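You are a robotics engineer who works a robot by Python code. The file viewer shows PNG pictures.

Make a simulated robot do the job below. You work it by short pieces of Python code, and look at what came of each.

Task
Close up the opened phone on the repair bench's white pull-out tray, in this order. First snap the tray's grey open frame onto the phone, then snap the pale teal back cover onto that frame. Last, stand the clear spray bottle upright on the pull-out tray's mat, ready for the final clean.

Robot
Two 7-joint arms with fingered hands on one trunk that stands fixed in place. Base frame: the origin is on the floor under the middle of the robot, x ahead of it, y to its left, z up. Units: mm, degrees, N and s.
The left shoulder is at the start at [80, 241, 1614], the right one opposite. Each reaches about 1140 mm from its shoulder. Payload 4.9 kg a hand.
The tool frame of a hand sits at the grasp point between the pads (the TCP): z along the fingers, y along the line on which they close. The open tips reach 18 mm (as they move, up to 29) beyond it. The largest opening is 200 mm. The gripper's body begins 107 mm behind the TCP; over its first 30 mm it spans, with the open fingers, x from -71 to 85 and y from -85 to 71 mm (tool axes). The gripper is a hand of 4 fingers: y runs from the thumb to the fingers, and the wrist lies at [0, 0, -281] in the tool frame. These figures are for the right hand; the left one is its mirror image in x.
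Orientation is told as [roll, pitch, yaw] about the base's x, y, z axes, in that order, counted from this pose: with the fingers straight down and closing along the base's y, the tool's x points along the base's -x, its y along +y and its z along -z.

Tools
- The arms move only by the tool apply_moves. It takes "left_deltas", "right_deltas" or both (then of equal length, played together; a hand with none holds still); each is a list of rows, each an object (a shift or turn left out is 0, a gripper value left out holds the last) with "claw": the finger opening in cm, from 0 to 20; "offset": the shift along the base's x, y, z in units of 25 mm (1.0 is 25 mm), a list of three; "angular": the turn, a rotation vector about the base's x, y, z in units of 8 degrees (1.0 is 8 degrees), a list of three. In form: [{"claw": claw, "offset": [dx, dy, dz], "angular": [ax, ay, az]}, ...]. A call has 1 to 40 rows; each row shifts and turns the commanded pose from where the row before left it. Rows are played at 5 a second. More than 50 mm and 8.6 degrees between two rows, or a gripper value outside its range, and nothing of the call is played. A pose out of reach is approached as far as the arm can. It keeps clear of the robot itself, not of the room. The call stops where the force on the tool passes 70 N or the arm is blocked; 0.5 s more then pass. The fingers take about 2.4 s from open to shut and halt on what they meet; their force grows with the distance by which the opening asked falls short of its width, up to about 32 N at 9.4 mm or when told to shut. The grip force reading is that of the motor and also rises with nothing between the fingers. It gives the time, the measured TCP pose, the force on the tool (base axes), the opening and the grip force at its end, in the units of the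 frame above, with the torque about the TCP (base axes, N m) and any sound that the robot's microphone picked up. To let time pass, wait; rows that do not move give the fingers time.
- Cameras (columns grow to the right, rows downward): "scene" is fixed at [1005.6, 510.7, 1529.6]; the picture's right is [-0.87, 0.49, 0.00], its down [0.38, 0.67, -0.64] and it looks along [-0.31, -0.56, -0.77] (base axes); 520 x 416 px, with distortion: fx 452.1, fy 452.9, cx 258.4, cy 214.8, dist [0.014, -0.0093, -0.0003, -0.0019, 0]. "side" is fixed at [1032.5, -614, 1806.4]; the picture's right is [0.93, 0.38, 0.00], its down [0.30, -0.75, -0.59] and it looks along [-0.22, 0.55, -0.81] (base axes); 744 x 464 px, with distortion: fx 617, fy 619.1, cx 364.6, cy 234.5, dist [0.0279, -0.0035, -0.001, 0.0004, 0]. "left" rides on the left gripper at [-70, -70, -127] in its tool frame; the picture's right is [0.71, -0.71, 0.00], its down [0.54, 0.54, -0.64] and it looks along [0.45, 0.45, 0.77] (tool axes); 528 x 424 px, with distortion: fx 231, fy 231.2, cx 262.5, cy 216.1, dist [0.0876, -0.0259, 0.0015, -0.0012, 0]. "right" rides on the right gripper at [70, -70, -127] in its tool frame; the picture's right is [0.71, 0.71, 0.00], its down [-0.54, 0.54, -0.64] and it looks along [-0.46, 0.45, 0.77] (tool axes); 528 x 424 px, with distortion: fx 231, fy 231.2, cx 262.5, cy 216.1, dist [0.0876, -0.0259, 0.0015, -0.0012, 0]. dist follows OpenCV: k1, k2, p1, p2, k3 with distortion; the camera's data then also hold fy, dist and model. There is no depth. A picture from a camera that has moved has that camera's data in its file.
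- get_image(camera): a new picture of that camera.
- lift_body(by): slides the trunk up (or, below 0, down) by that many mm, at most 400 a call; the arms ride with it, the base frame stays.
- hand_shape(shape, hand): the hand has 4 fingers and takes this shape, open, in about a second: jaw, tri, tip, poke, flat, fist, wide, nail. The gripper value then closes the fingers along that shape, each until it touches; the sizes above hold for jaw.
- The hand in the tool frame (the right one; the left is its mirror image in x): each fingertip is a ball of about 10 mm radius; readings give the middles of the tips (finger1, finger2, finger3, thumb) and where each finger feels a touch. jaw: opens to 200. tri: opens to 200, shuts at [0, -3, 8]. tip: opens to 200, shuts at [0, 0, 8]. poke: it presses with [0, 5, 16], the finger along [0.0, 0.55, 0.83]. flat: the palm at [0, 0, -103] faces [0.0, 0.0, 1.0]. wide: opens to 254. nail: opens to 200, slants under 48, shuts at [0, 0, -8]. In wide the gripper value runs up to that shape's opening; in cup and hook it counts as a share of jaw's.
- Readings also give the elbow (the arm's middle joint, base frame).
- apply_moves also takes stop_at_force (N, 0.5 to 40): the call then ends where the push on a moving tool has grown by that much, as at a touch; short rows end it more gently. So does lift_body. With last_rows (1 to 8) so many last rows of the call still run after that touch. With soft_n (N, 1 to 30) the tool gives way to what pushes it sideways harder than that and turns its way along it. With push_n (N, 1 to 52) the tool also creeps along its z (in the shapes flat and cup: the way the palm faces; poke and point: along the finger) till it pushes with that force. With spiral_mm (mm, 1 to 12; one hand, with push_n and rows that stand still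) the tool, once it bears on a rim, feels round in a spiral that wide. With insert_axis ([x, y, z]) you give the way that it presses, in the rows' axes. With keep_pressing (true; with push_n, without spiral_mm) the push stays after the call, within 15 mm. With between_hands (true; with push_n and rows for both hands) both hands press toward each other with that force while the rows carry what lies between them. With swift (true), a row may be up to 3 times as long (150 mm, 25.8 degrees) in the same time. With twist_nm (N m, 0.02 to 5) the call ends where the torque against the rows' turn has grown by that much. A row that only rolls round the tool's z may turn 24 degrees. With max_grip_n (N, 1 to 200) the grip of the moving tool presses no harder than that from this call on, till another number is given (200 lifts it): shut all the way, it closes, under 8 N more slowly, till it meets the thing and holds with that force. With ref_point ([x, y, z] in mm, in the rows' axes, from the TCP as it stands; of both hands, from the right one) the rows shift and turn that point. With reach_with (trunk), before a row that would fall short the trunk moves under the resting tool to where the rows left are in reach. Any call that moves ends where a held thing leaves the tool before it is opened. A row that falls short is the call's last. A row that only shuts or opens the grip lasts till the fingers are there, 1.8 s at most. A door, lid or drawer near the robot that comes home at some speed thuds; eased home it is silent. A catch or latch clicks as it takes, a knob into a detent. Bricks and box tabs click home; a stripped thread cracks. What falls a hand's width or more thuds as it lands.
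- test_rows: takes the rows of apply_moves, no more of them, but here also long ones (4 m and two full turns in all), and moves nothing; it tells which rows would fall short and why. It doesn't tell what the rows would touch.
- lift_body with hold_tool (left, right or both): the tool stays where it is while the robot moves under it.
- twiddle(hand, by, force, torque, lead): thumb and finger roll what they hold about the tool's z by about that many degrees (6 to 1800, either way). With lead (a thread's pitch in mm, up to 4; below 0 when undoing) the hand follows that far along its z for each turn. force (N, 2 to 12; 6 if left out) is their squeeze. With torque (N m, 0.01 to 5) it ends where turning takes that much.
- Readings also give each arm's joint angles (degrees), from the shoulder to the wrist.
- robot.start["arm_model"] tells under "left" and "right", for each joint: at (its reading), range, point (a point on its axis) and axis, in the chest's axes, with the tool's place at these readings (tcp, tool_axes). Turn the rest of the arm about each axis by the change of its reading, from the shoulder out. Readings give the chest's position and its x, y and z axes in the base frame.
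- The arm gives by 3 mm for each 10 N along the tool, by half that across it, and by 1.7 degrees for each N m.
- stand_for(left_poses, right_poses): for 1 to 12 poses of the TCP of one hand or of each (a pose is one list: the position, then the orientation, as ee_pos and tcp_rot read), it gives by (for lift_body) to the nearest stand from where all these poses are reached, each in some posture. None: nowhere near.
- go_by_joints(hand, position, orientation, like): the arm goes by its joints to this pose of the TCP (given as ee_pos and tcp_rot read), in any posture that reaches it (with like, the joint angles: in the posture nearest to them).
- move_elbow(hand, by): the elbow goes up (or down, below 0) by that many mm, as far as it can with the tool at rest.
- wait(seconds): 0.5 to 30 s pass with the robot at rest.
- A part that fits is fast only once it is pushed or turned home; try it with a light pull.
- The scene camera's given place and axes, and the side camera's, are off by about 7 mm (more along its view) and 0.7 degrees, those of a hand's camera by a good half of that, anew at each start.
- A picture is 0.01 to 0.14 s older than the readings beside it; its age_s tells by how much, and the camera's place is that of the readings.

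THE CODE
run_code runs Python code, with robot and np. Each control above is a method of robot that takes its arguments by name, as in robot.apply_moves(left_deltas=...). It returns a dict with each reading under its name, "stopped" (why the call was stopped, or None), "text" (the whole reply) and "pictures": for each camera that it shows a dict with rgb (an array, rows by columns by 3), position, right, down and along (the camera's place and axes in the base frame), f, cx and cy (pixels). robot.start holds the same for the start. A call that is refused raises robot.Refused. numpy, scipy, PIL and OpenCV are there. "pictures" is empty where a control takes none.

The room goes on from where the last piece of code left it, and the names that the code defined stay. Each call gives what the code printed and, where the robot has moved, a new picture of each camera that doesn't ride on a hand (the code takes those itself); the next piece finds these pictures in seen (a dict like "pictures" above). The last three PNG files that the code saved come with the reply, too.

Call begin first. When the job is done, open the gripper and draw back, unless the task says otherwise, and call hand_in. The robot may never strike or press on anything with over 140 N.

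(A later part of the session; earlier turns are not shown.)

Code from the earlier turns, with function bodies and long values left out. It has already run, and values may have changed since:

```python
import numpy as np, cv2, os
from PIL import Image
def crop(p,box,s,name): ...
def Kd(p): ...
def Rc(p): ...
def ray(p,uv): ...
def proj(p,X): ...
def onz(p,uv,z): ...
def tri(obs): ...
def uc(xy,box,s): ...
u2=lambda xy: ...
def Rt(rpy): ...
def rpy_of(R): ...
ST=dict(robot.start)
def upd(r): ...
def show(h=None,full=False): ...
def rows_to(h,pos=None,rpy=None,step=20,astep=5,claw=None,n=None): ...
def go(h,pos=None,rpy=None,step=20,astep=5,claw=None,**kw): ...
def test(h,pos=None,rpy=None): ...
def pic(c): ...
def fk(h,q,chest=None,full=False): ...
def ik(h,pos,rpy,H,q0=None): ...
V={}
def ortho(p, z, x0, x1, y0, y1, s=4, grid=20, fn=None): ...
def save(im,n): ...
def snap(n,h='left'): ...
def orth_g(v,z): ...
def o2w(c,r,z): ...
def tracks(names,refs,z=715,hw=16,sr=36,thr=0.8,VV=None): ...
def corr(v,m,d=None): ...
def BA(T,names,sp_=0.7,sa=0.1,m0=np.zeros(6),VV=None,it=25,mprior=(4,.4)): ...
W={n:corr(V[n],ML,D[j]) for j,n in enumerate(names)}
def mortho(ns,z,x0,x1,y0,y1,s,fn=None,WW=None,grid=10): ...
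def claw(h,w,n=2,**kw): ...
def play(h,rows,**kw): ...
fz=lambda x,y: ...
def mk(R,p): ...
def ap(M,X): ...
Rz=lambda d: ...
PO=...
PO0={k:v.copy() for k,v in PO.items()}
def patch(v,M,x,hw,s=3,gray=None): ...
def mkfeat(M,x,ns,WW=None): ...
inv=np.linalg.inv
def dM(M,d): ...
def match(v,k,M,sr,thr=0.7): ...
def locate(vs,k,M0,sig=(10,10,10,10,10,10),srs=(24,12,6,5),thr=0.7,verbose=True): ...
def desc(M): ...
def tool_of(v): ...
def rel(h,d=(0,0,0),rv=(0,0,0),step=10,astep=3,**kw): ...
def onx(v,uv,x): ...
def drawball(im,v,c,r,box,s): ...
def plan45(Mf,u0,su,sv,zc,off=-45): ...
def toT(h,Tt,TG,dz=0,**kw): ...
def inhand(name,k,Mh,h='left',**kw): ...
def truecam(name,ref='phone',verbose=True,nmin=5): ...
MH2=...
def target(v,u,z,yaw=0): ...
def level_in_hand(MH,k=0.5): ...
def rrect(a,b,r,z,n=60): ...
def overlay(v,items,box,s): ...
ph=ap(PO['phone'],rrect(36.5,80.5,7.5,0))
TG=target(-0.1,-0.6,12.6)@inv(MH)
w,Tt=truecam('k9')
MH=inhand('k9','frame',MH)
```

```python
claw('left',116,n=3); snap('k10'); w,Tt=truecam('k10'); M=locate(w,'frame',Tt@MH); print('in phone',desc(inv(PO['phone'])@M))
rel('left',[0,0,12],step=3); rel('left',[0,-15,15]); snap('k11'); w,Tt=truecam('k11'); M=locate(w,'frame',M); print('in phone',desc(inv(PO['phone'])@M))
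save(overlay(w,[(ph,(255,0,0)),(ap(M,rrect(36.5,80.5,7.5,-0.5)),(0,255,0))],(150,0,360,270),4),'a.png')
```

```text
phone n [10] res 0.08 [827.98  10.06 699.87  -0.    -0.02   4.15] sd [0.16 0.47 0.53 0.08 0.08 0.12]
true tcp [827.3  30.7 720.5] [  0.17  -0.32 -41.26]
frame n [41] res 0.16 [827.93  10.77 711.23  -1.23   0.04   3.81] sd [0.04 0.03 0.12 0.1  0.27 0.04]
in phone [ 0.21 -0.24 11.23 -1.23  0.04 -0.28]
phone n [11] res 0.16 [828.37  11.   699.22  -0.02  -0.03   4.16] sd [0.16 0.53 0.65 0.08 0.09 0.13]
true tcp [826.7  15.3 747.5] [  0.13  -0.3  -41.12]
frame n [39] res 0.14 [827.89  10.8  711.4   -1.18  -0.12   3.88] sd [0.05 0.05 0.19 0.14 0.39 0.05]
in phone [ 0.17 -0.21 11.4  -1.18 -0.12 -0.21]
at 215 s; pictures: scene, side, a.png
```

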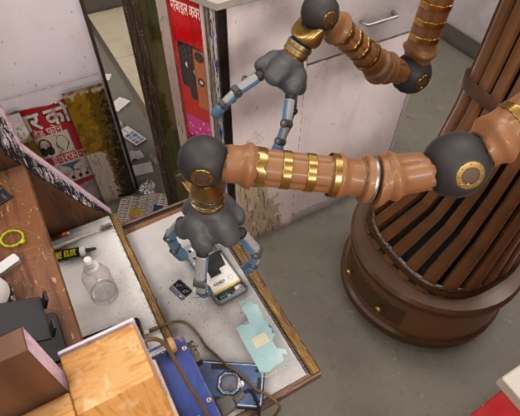

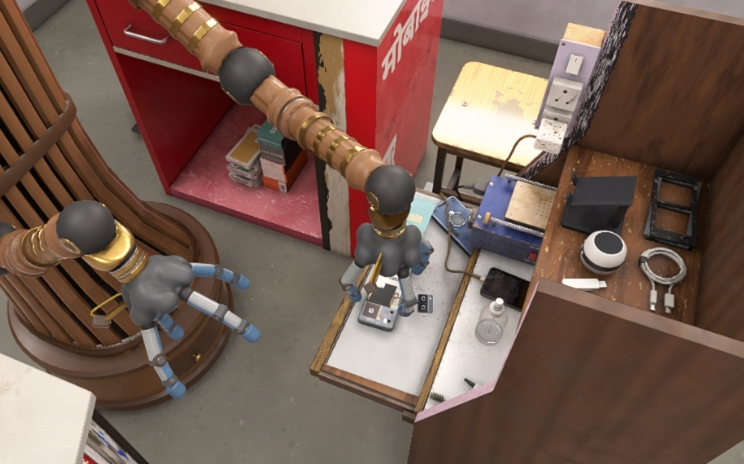

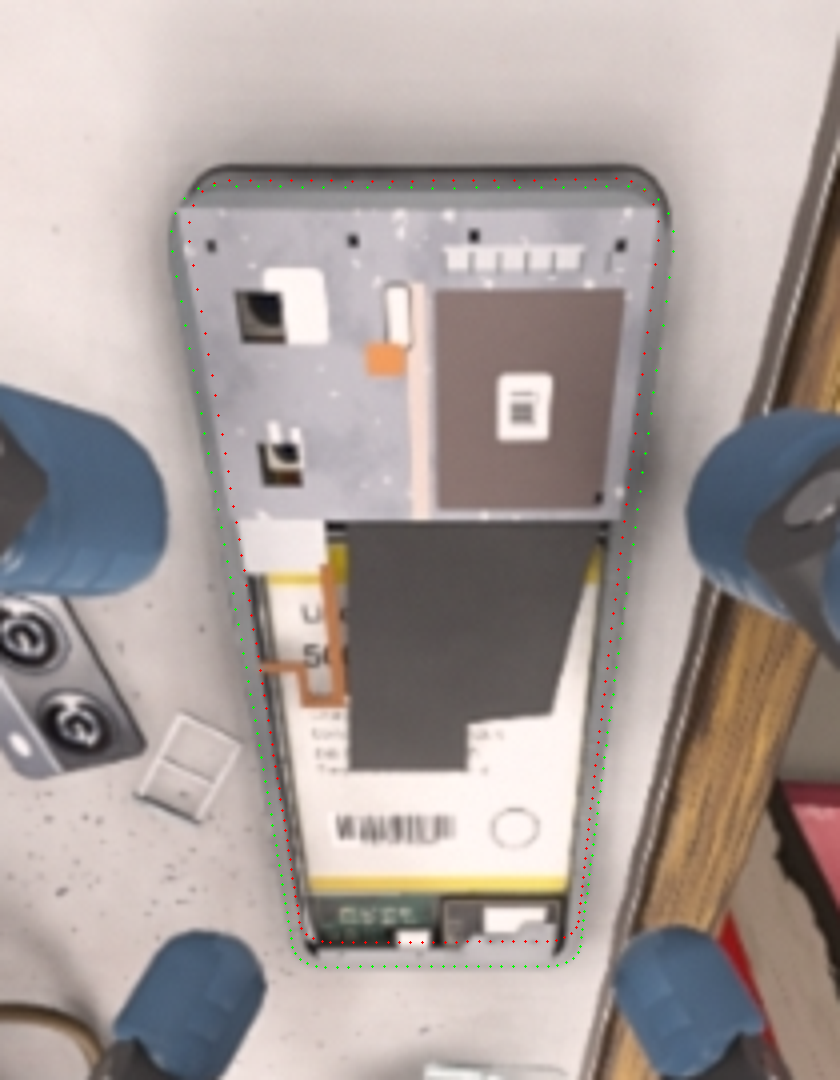

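```python
PO['frame']=M.copy()
TG=plan45(M,0,0,0,712.4)
toT('left',Tt,TG,8,step=4); snap('k12'); w,Tt=truecam('k12',verbose=False)
toT('left',Tt,TG,0,step=1,stop_at_force=2); snap('k12'); w,Tt=truecam('k12'); M=locate(w,'frame',M)
play('left',[{'claw':10.0},{},{},{}],max_grip_n=3)
Up=PO['phone'][:3,1]
rel('left',-1.6*Up,step=0.4); snap('k13'); w,Tt=truecam('k13'); M=locate(w,'frame',M); print('in phone',desc(inv(PO['phone'])@M)); show('left')
claw('left',116,n=3); snap('k14'); w,Tt=truecam('k14'); M=locate(w,'frame',M); print('in phone',desc(inv(PO['phone'])@M))
save(overlay(w,[(ph,(255,0,0)),(ap(M,rrect(36.5,80.5,7.5,-0.5)),(0,255,0))],(150,10,360,280),4),'a.png')
```

```text
phone n [9] res 0.08 [828.27  10.38 699.88   0.    -0.02   4.14] sd [0.19 0.65 0.62 0.08 0.08 0.12]
true tcp [828.6  11.  720.8] [  0.02  -0.24 -41.09]
frame n [40] res 0.11 [827.96  10.49 711.24  -1.44  -0.03   3.89] sd [0.05 0.05 0.14 0.1  0.24 0.04]
  >> left_touch: [[-58.2, -4.8, 9.4], [5.1, 58.5, 11.2], [56.7, 5.1, 10.6], [-6.5, -57.4, 9.1]]
  >> left_touch: [[-58.1, -4.5, 8.5], [4.6, 58.6, 11.0], [57.0, 4.6, 11.4], [-5.8, -58.0, 9.2]]
phone n [11] res 0.13 [829.57  10.52 699.39  -0.02  -0.03   4.16] sd [0.17 0.56 0.57 0.08 0.09 0.13]
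true tcp [827.9   8.8 721.1] [  0.03  -0.2  -41.15]
frame n [42] res 0.12 [827.84   8.15 711.3   -1.13   0.4    3.68] sd [0.05 0.06 0.14 0.12 0.26 0.04]
in phone [-0.07 -2.85 11.3  -1.13  0.4  -0.41]
left pos [828.2, 8.1, 720.2] rot [0.1, -0.1, -41.0] F [0.3, 1.1, 0.2] M [0.07, -0.01, 0.02] w 108.0 gf 3.1 elb [454.1, 191.7, 1007.7] q [-4.4, 51.9, -32.7, 48.4, 25.0, -94.5, 77.3]
t 221.9 stopped None chest [5.7, -0.5, 1254.3]
phone n [11] res 0.13 [829.59  10.33 699.72  -0.02  -0.03   4.17] sd [0.16 0.52 0.52 0.08 0.09 0.13]
true tcp [827.9   9.  720.6] [ -0.03  -0.23 -41.18]
frame n [37] res 0.15 [827.77   8.68 709.17   0.11  -0.03   3.75] sd [0.05 0.07 0.17 0.13 0.31 0.04]
in phone [-0.09 -2.32  9.17  0.11 -0.03 -0.34]
at 224 s; pictures: scene, side, a.png
```

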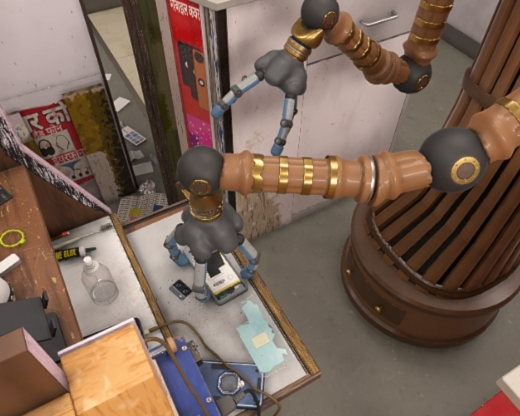

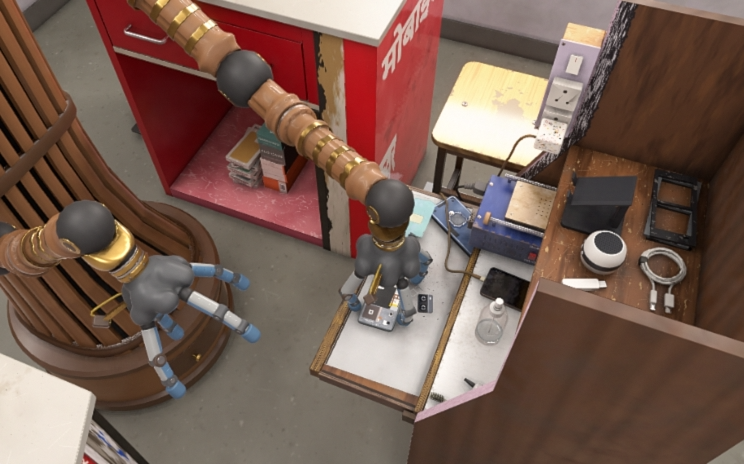

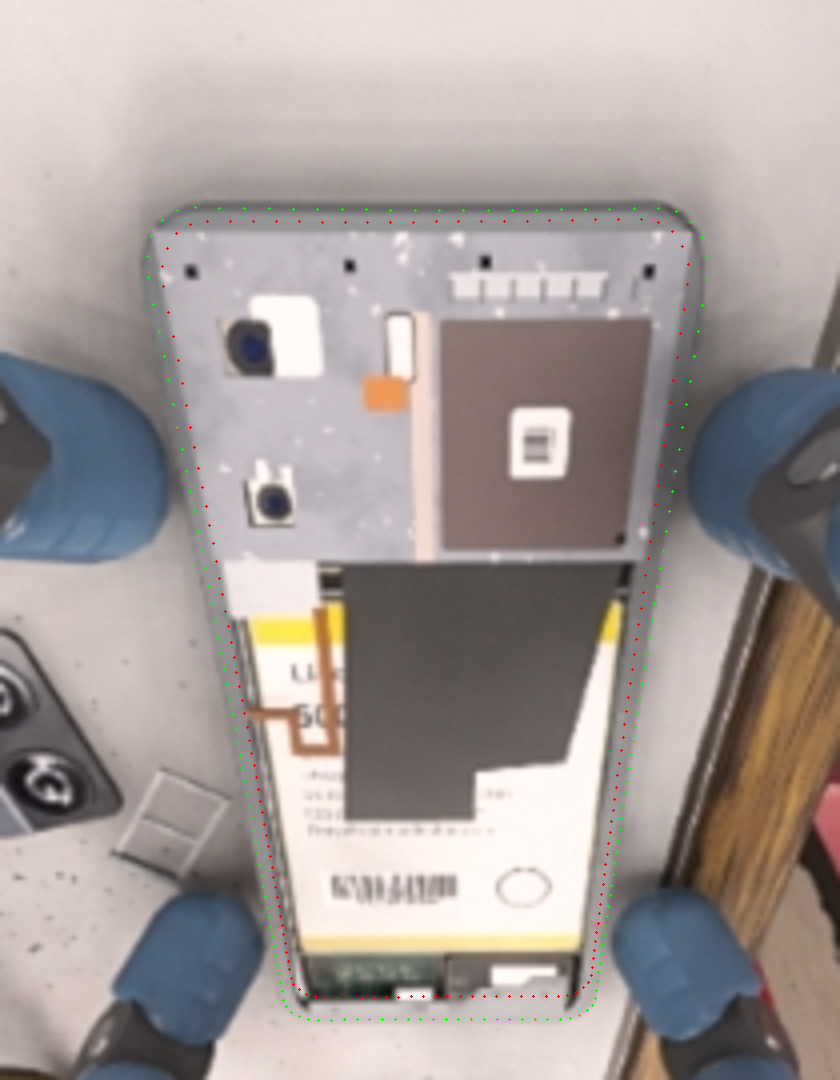

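```python
PO['frame']=M.copy()
rel('left',[0,0,16],step=4); claw('left',80,n=3); snap('n1'); w,Tt=truecam('n1'); print(ap(inv(M)@Tt,ST['left_fingertips']))
TG=plan45(M,0,0,0,709.2+11.5)
toT('left',Tt,TG,2,step=1,stop_at_force=3)
r=play('left',[{'offset':[0,0,-0.5/25]}]*20,stop_at_force=4); snap('n2'); w,Tt=truecam('n2'); M2=locate(w,'frame',M); show('left'); print(ap(inv(M)@Tt,ST['left_fingertips']))
crop(V['n2'],(60,0,460,300),3,'a.png')
```

```text
phone n [7] res 0.07 [827.94  10.34 700.01  -0.    -0.     4.1 ] sd [0.14 0.54 0.58 0.08 0.08 0.11]
true tcp [828.    9.  736.4] [  0.08  -0.2  -41.1 ]
[[ 35.9 -35.1  19.6]
 [ 34.4  35.6  19.1]
 [-35.6  36.1  18.7]
 [-35.  -34.9  19.4]]
  >> left_touch: [-, -, [49.6, -3.3, 20.1], -]
  >> heard: snap
STOPPED stopped in row 9 (left hand): the force on the tool changed by as much as was asked; the commanded pose now lies on the row's line, as far along as the tool got
phone n [6] res 0.08 [828.62   9.54 699.56  -0.     0.     4.1 ] sd [0.16 0.65 0.65 0.08 0.08 0.11]
true tcp [827.8   8.  729.5] [  0.01  -0.2  -41.08]
frame n [35] res 0.1 [827.01   8.31 710.27   0.12  -0.11   3.77] sd [0.07 0.05 0.16 0.12 0.34 0.06]
left pos [828.8, 7.6, 727.7] rot [0.1, -0.2, -41.1] F [-0.4, -0.2, 0.9] M [0.0, 0.02, 0.02] w 78.7 gf 0.1 elb [451.7, 191.2, 1009.5] q [-4.4, 52.0, -32.3, 49.2, 24.9, -95.4, 77.3]
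t 231.7 stopped None chest [5.6, -0.6, 1254.3]
[[ 35.7 -36.1  12.7]
 [ 34.2  34.6  12.1]
 [-35.8  35.   11.8]
 [-35.2 -35.9  12.5]]
at 232 s; pictures: scene, side, a.png
```

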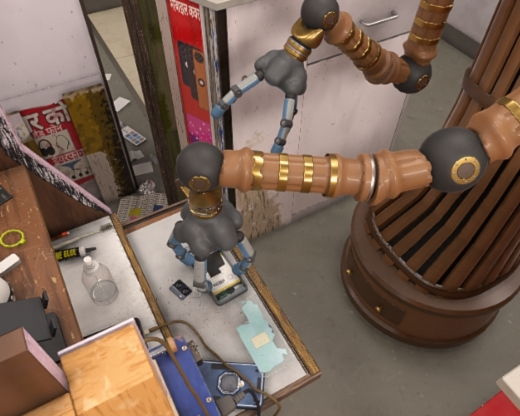

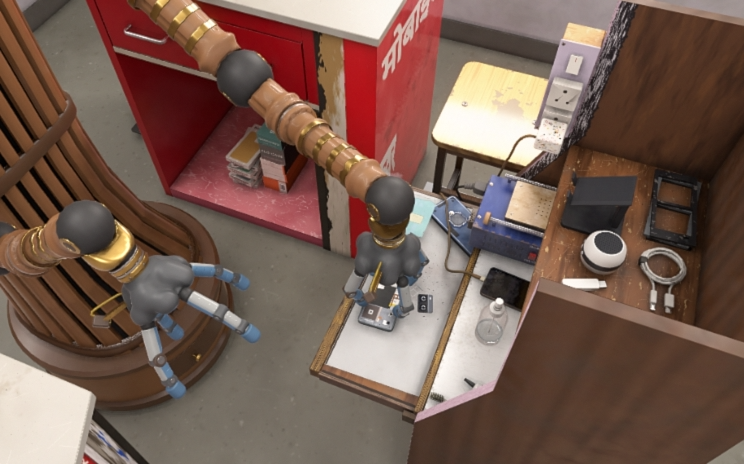

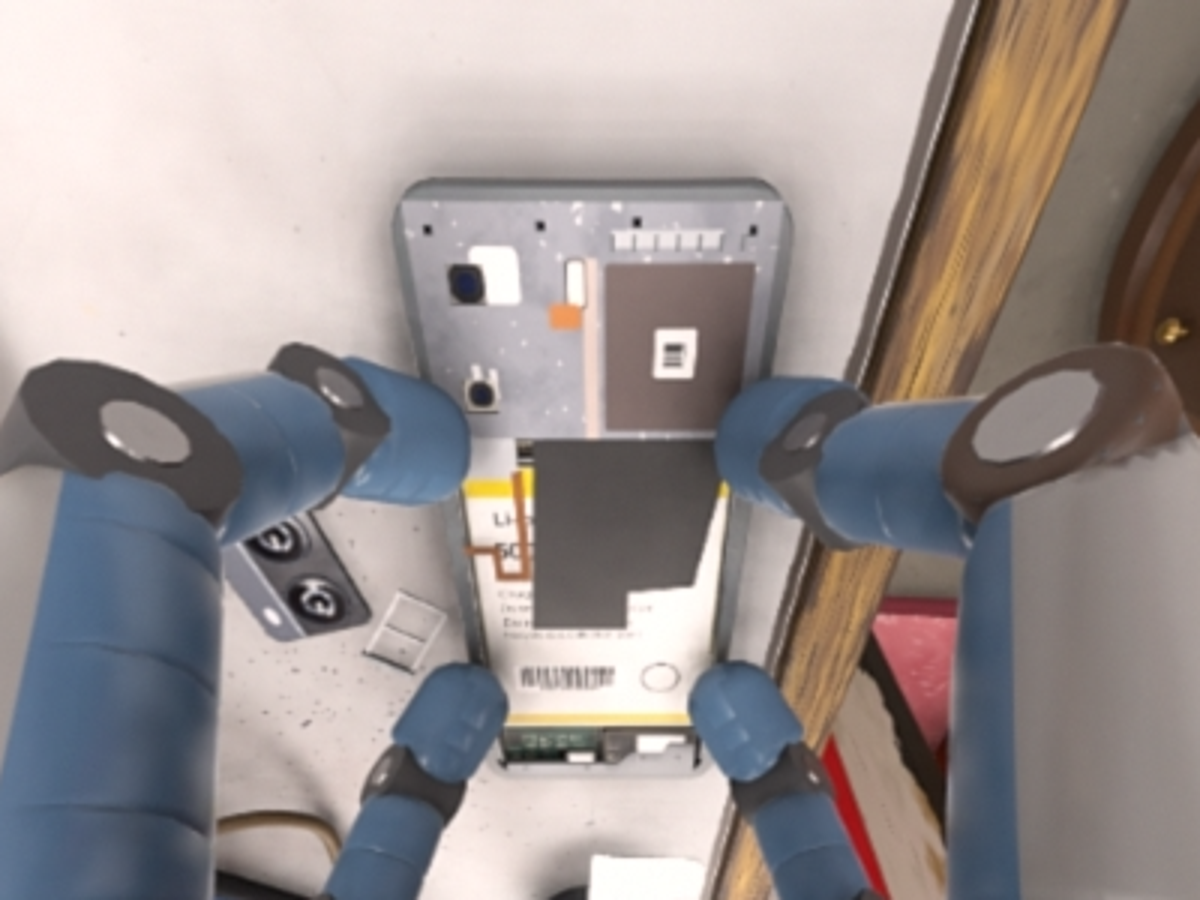

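```python
r=play('left',[{'offset':[0,0,-0.5/25]}]*24,stop_at_force=18); r=upd(robot.wait(seconds=0.6)); print(r['text'].split('right_ee')[0]); print([l for l in r['text'].split('\n') if 'heard' in l])
V['n3']=pic('left'); w,Tt=truecam('n3'); M2=locate(w,'frame',M)
rel('left',[0,0,10],step=2); rel('left',[0,0,25]); claw('left',150); snap('n4'); w,Tt=truecam('n4'); M2=locate(w,'frame',M); print('in phone',desc(inv(PO['phone'])@M2))
crop(V['n3'],(60,0,460,300),3,'a.png');crop(V['n4'],(60,0,460,300),3,'b.png')
```

```text
>> left_touch: [[-50.2, -3.3, 20.5], [0.0, 49.2, 20.5], -, -]
STOPPED stopped in row 19 (left hand): the force on the tool changed by as much as was asked; the commanded pose now lies on the row's line, as far along as the tool got
t: 236.7
left_ee_pos: [829.8, 7.8, 728.1]
left_tcp_rot: [0.2, -0.1, -41.2]
left_ft_force: [0.2, 0.3, 2.0]
left_mean force: [0.7, -0.45, 2.58]
left_moment: [-0.01, -0.03, 0.02]
left_gripper_width: 79.5
left_finger_force: 0.0
left_shape: jaw
left_fingertips: [[-50.6, 0.9, 9.0], [0.0, 49.3, 7.8], [48.6, -0.2, 7.5], [0.1, -49.8, 7.9]]
left_touch: [[-50.7, -4.4, 20.3], -, [47.4, -3.5, 19.9], -]
left_joint angles: [-4.6, 52.2, -32.1, 48.6, 24.8, -95.3, 77.0]
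left_elbow: [453.5, 191.4, 1007.4]

[]
phone n [5] res 0.1 [828.85  10.21 699.34  -0.    -0.01   4.09] sd [0.16 0.64 0.62 0.08 0.08 0.12]
true tcp [828.7   8.2 729.3] [  0.03  -0.08 -41.26]
frame n [36] res 0.11 [827.16   8.43 710.11   0.19  -0.11   3.81] sd [0.06 0.05 0.16 0.12 0.31 0.06]
phone n [12] res 0.1 [829.6    9.26 700.17   0.    -0.01   4.  ] sd [0.09 0.19 0.29 0.08 0.08 0.08]
true tcp [827.6   8.9 762.1] [ -0.05  -0.05 -41.13]
frame n [39] res 0.1 [827.13   9.44 709.24   0.23   0.19   3.92] sd [0.07 0.06 0.21 0.15 0.37 0.07]
in phone [-0.68 -1.52  9.24  0.23  0.19 -0.17]
at 241 s; pictures: scene, side, a.png, b.png
```

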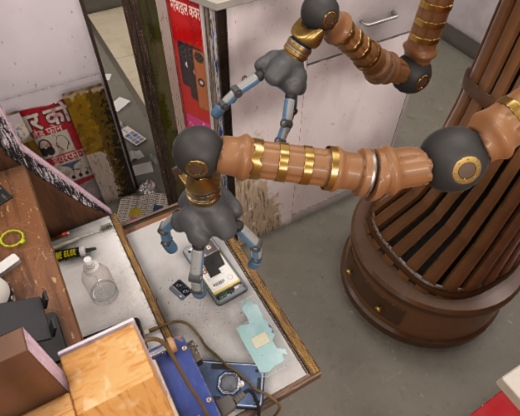

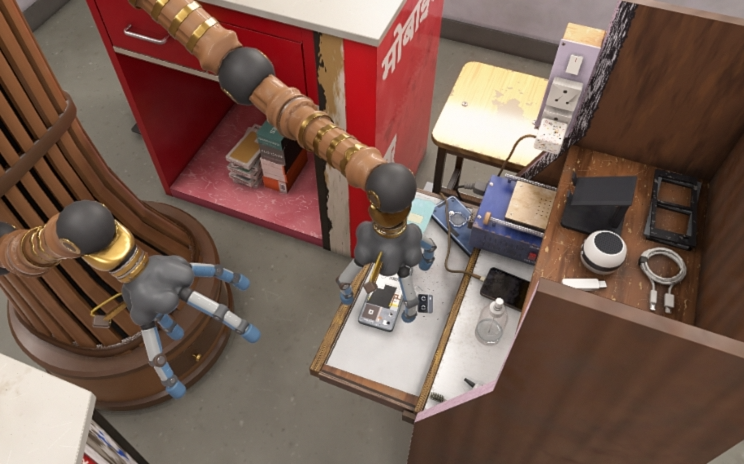

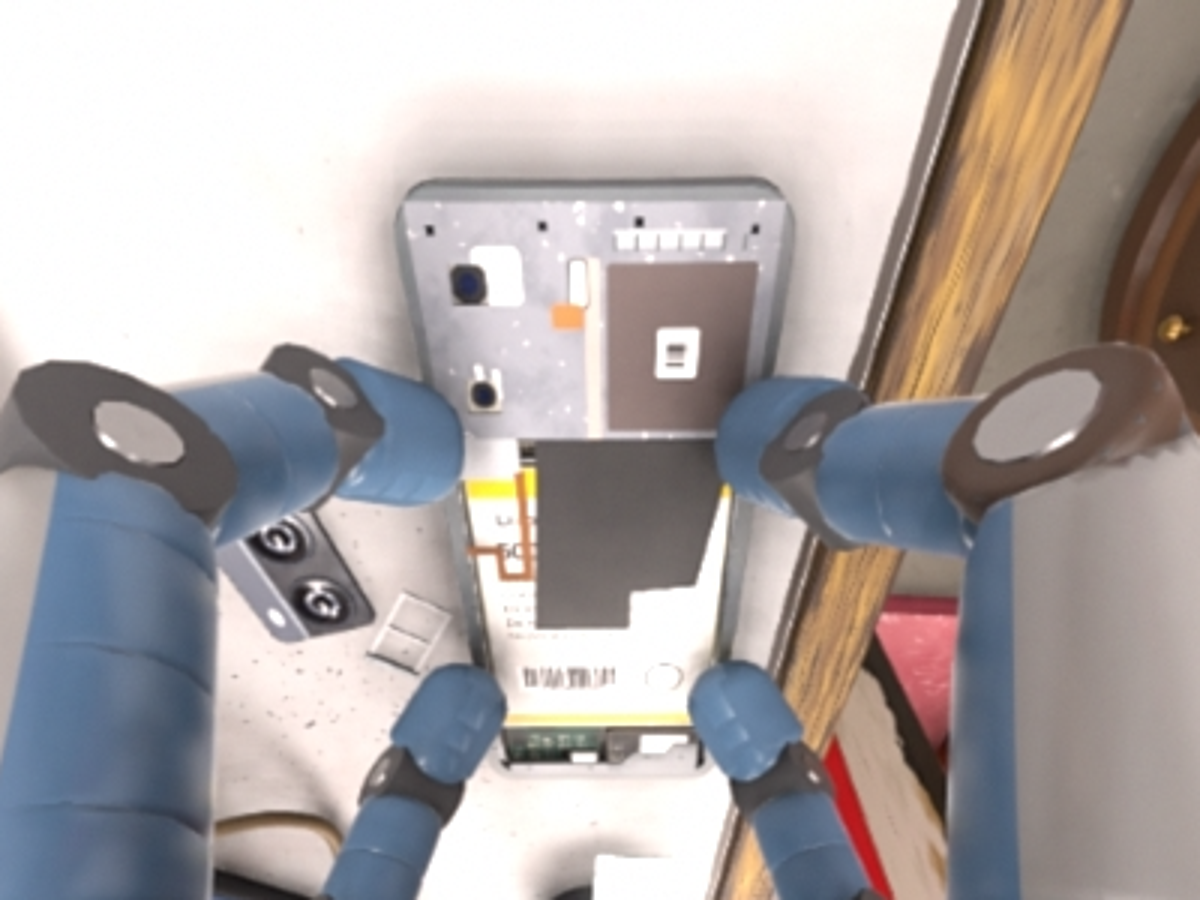

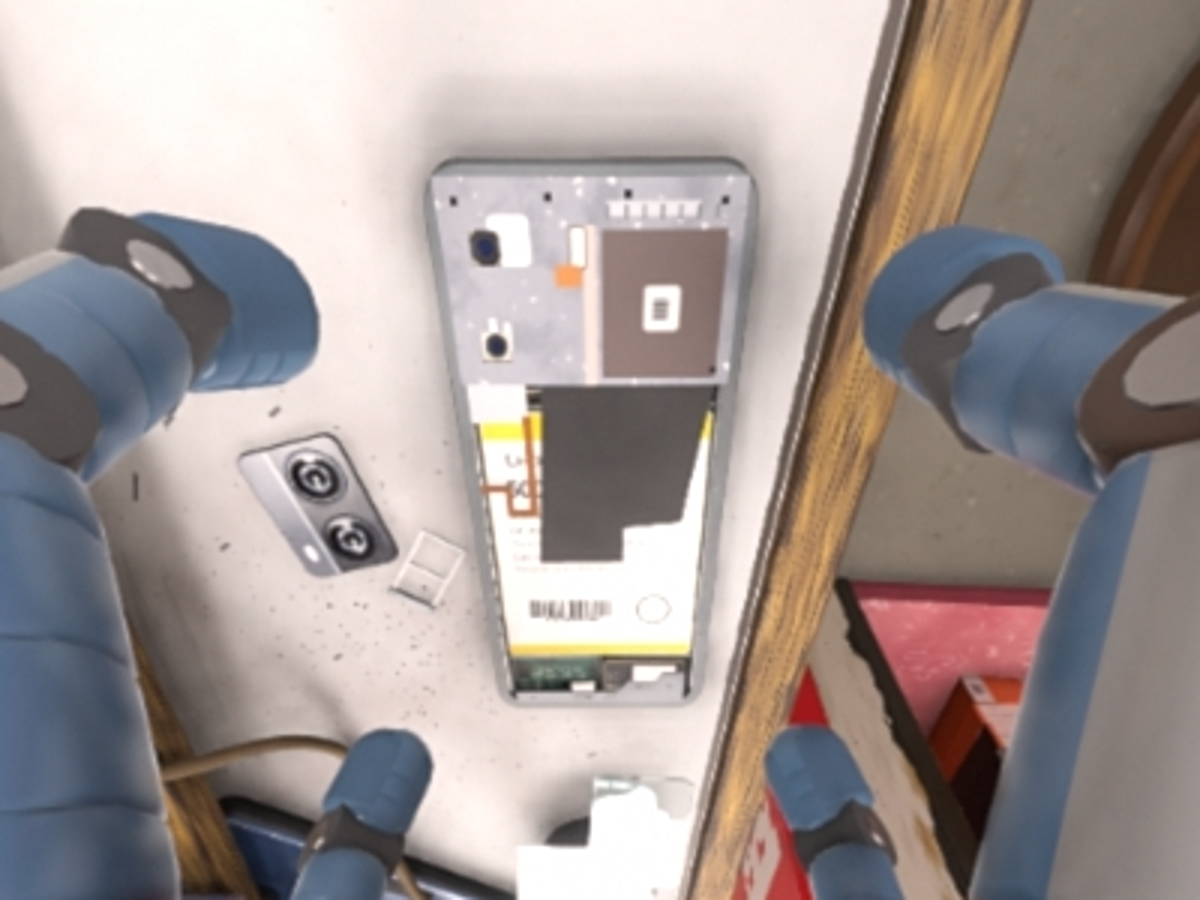

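```python
PO['frame']=M2.copy()
claw('left',170)
go('left',[815,110,775],[0,0,-45]); snap('c1')
go('left',[810,195,770],[0,0,-45]); snap('c2')
go('left',[800,190,770],[0,0,-90]); snap('c3')
go('left',[815,190,770],[0,0,-135]); snap('c4')
go('left',[800,170,775],[0,0,-179]); snap('c5')
go('left',[815,130,775],[0,0,-135]); snap('c6'); show('left')
save(np.vstack([np.hstack([V[n]['rgb'] for n in r]) for r in(('c1','c2','c3'),('c4','c5','c6'))]),'a.png')
```

```text
left pos [816.5, 129.2, 775.2] rot [0.3, 0.0, -135.1] F [0.7, 0.5, 0.6] M [-0.01, 0.0, 0.0] w 169.6 gf 0.1 elb [441.4, 311.3, 1002.8] q [16.2, 51.8, -50.1, 66.6, 38.1, -102.0, -15.2]
t 257.6 stopped None chest [4.0, -0.6, 1255.5]
at 258 s; pictures: scene, side, a.png
```

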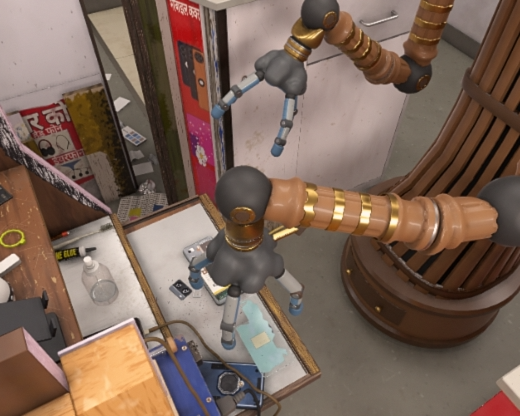

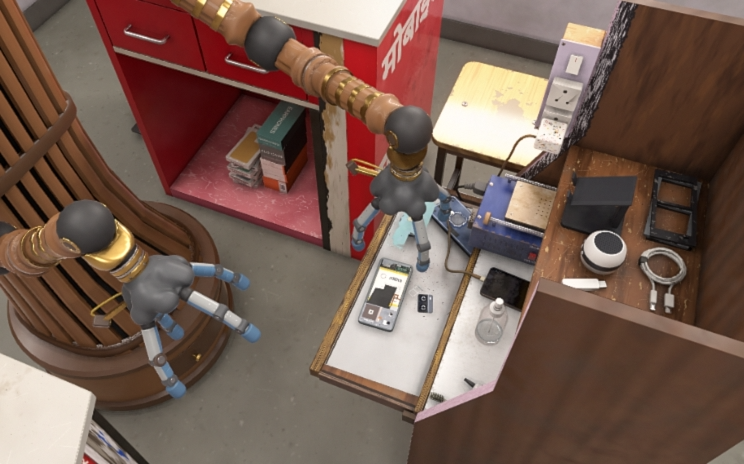

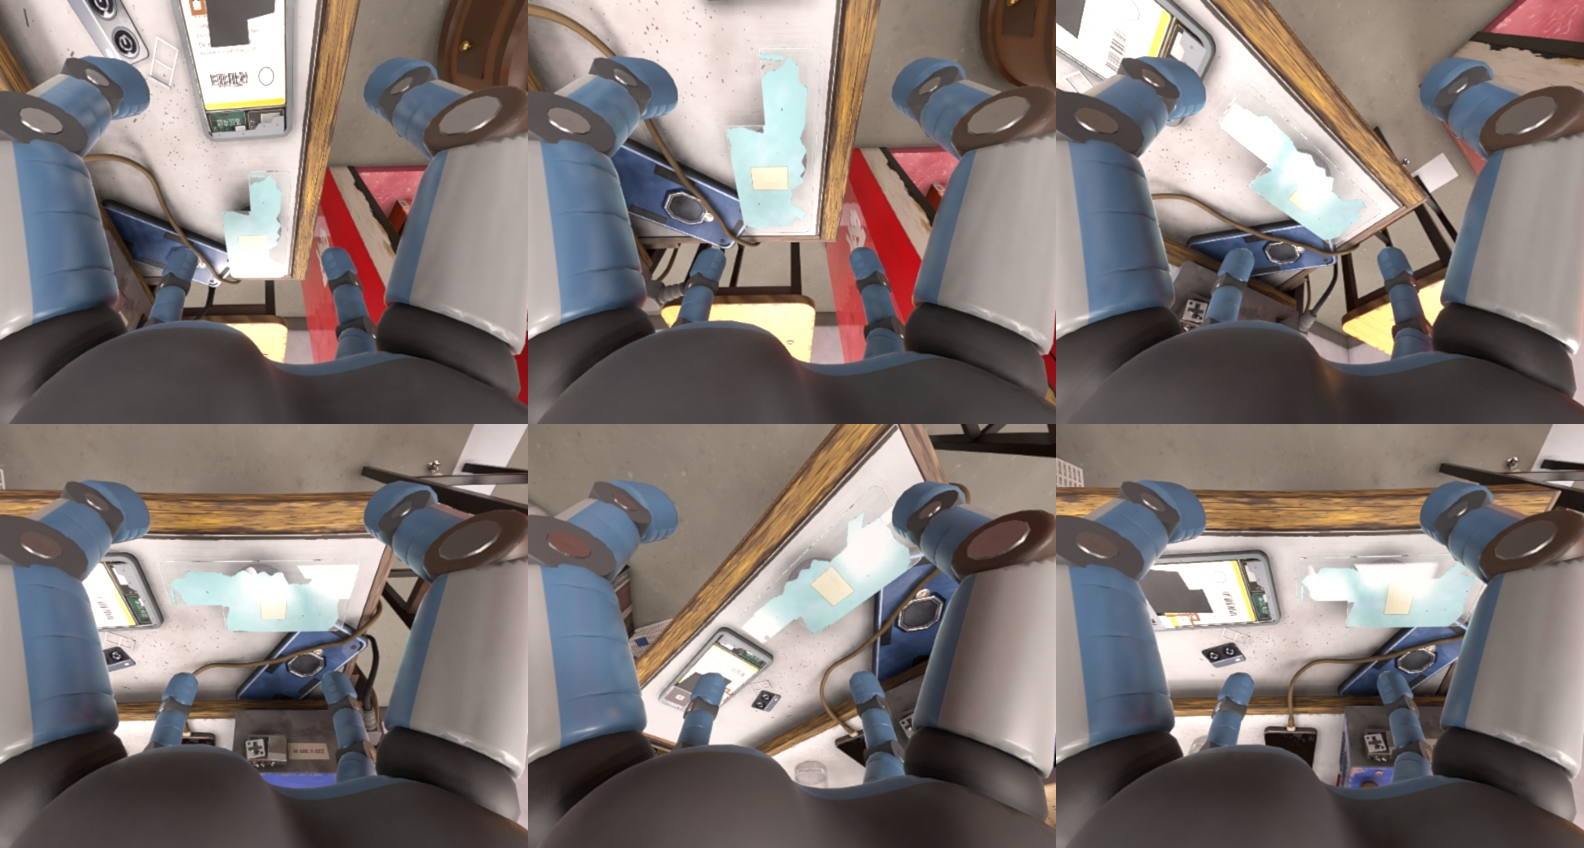

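```python
cs=['c1','c2','c3','c4','c5','c6','p3','p5']
for n in cs:
    print(n); w,Tt=truecam(n,'cover')
def enh(im,k=2.5):
    g=im.astype(np.float32);b=cv2.GaussianBlur(g,(0,0),14);return np.clip(150+0.4*(b-150)+k*(g-b),0,255).astype(np.uint8)
ims=[enh(ortho(W[n],721.3,770,870,100,290,4,10)) for n in('c2','c4','c5','p3','c6','c3')]
save(np.vstack([np.hstack(ims[i:i+2]) for i in(0,2,4)]),'a.png')
save(enh(mortho(['c2','c3','c4','c5','c6','p3','l4','l3'],721.3,770,870,100,290,8)),'b.png')
```

```text
c1
cover n [5] res 0.2 [820.19 190.54 721.29  -0.01   0.     0.09] sd [0.22 0.6  0.66 0.08 0.08 0.15]
true tcp [815.1 110.1 774.5] [ -0.05  -0.17 -45.2 ]
c2
cover n [15] res 0.17 [820.21 191.22 721.55  -0.01  -0.01   0.33] sd [0.07 0.17 0.32 0.08 0.08 0.09]
true tcp [808.7 196.2 768.8] [  0.03  -0.26 -45.51]
c3
cover n [6] res 0.33 [819.2  190.36 721.47  -0.02  -0.02   0.03] sd [0.45 0.32 0.72 0.08 0.08 0.12]
true tcp [801.7 190.1 768.3] [ -0.12   0.12 -89.72]
c4
cover n [8] res 0.33 [818.93 190.59 721.76  -0.01  -0.01   0.12] sd [0.31 0.15 0.53 0.08 0.08 0.16]
true tcp [815.3 190.  768.9] [  -0.03    0.07 -135.14]
c5
cover n [7] res 0.25 [820.38 189.6  721.17  -0.    -0.01   0.02] sd [0.37 0.2  0.65 0.08 0.08 0.1 ]
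true tcp [800.8 170.9 773.1] [  -0.18   -0.01 -178.85]
c6
raw pose
true tcp [817.8 129.7 772.6] [   0.26    0.11 -135.22]
p3
cover n [9] res 0.08 [818.41 191.8  721.2   -0.    -0.02   0.2 ] sd [0.1  0.27 0.31 0.08 0.08 0.11]
true tcp [888.9 141.  745.2] [  11.6     1.9  -100.04]
p5
cover n [6] res 0.06 [818.72 189.78 722.11  -0.02  -0.     0.31] sd [0.19 0.4  0.33 0.08 0.08 0.1 ]
true tcp [879.7 117.6 719.1] [  11.99    1.58 -100.12]
at 258 s; pictures: a.png, b.png
```

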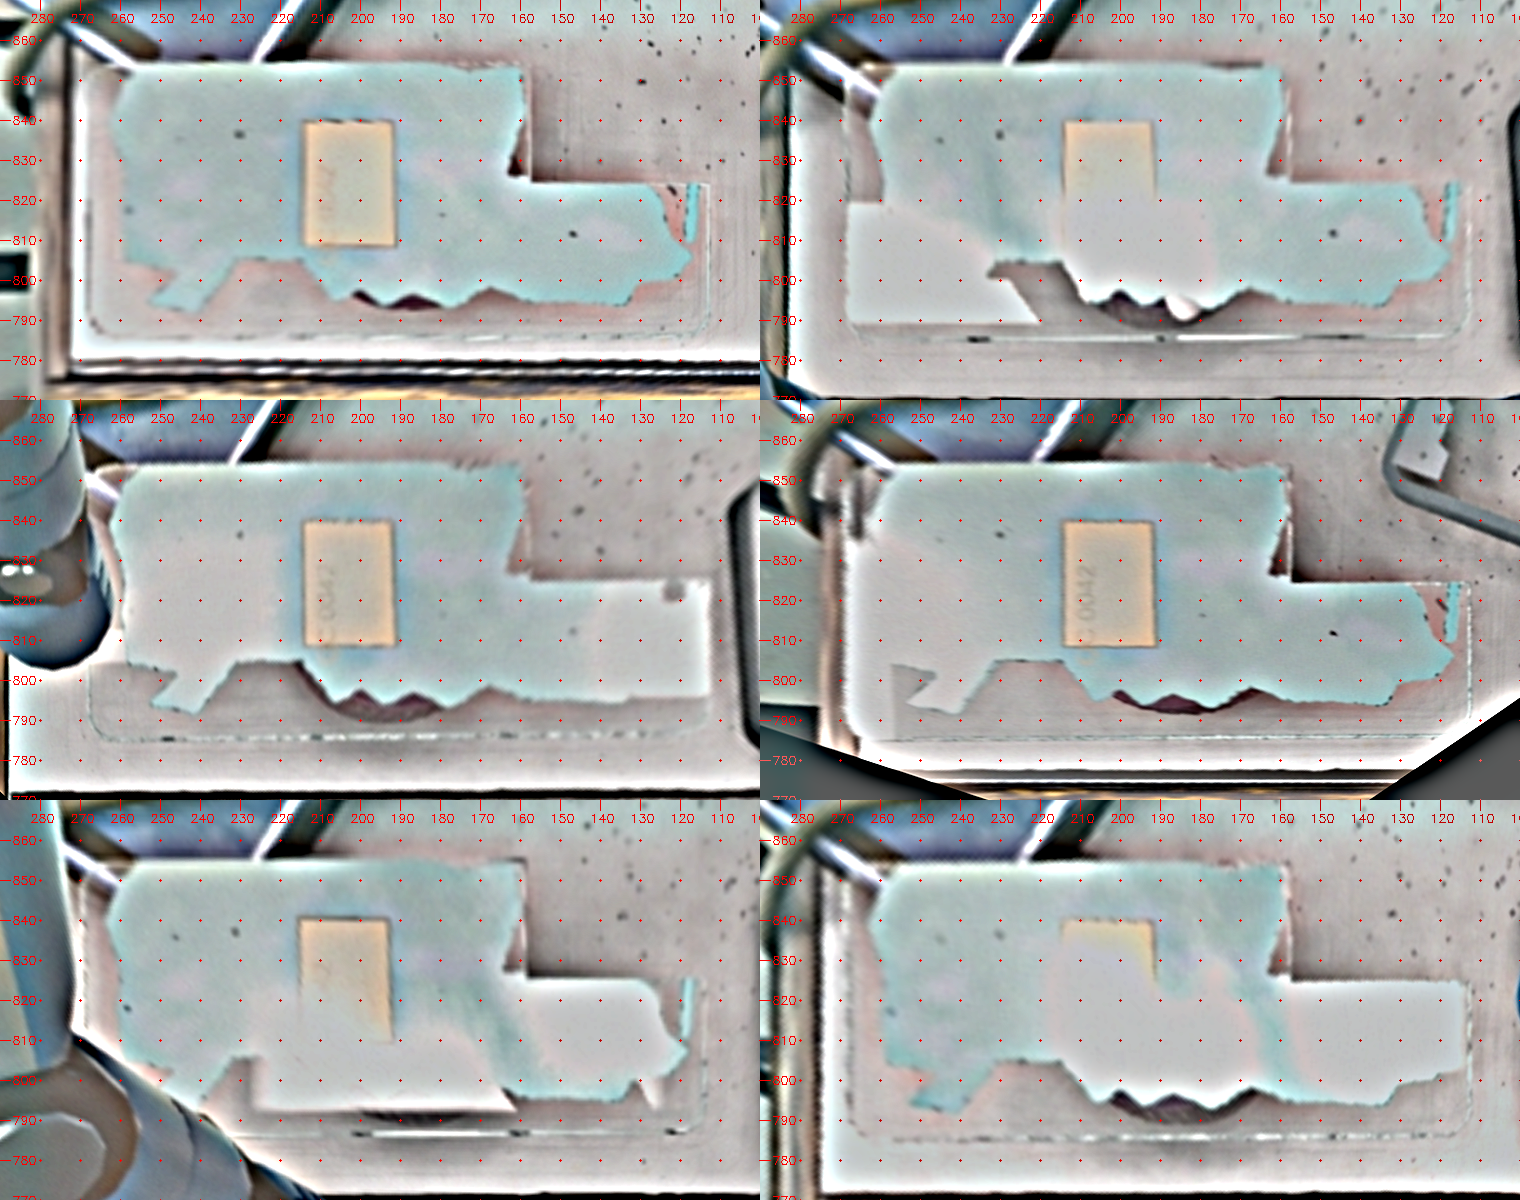

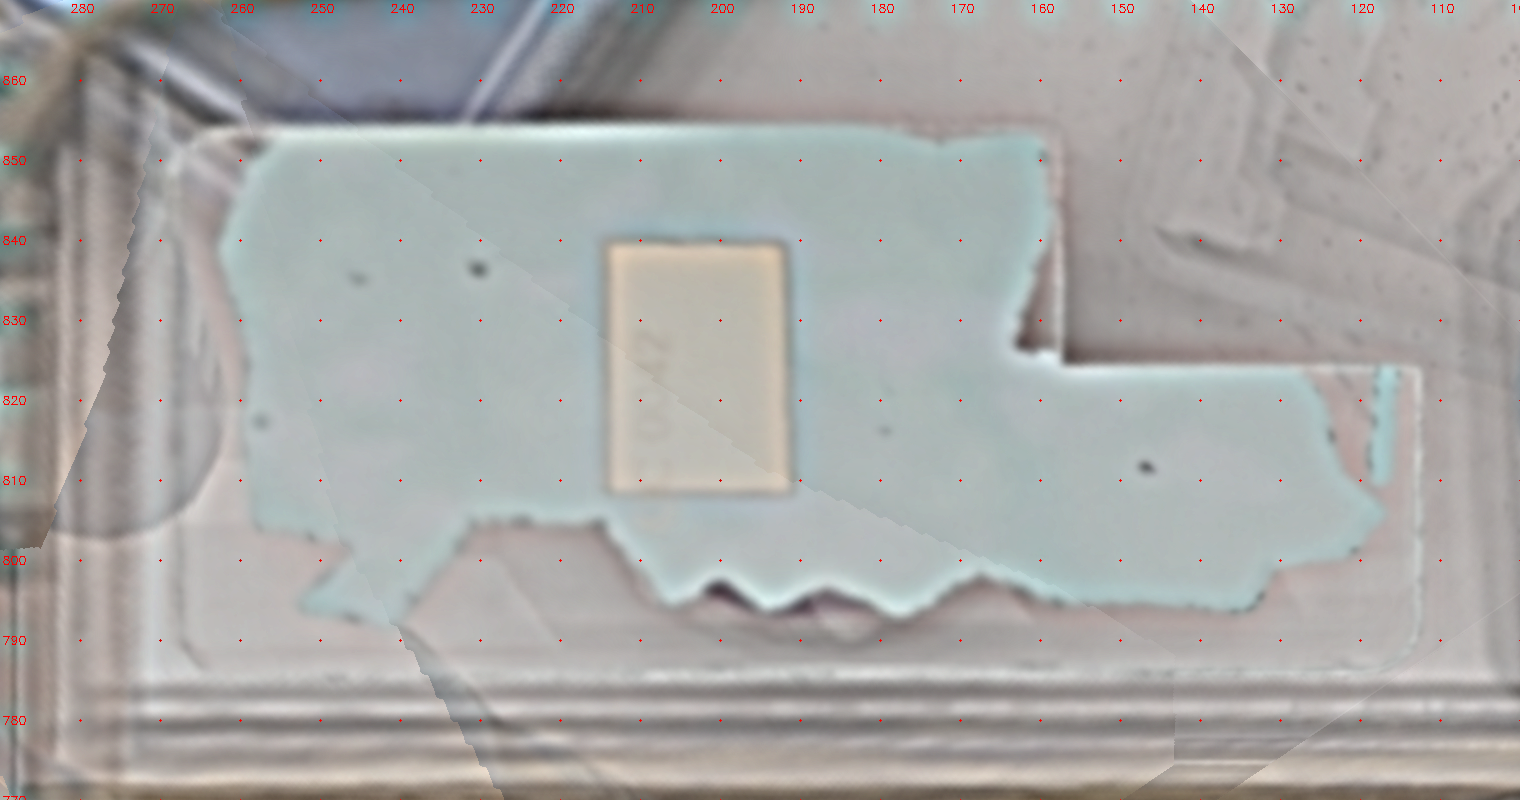

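```python
ns=['c2','c3','c4','c5','c6','l4','l11']
for n in ('c2','c4','c5'):
    pass
ims=[np.hstack([ortho(W[n],z,790,930,190,320,2.6,20) for n in('c2','c3','c4','c5')]) for z in(708,714,720)]
save(np.vstack(ims),'a.png')
crop(V['c4'],(250,100,430,290),6,'b.png'); crop(V['c2'],(90,130,330,270),6,'c.png')
```

```text
at 258 s; pictures: a.png, b.png, c.png
```

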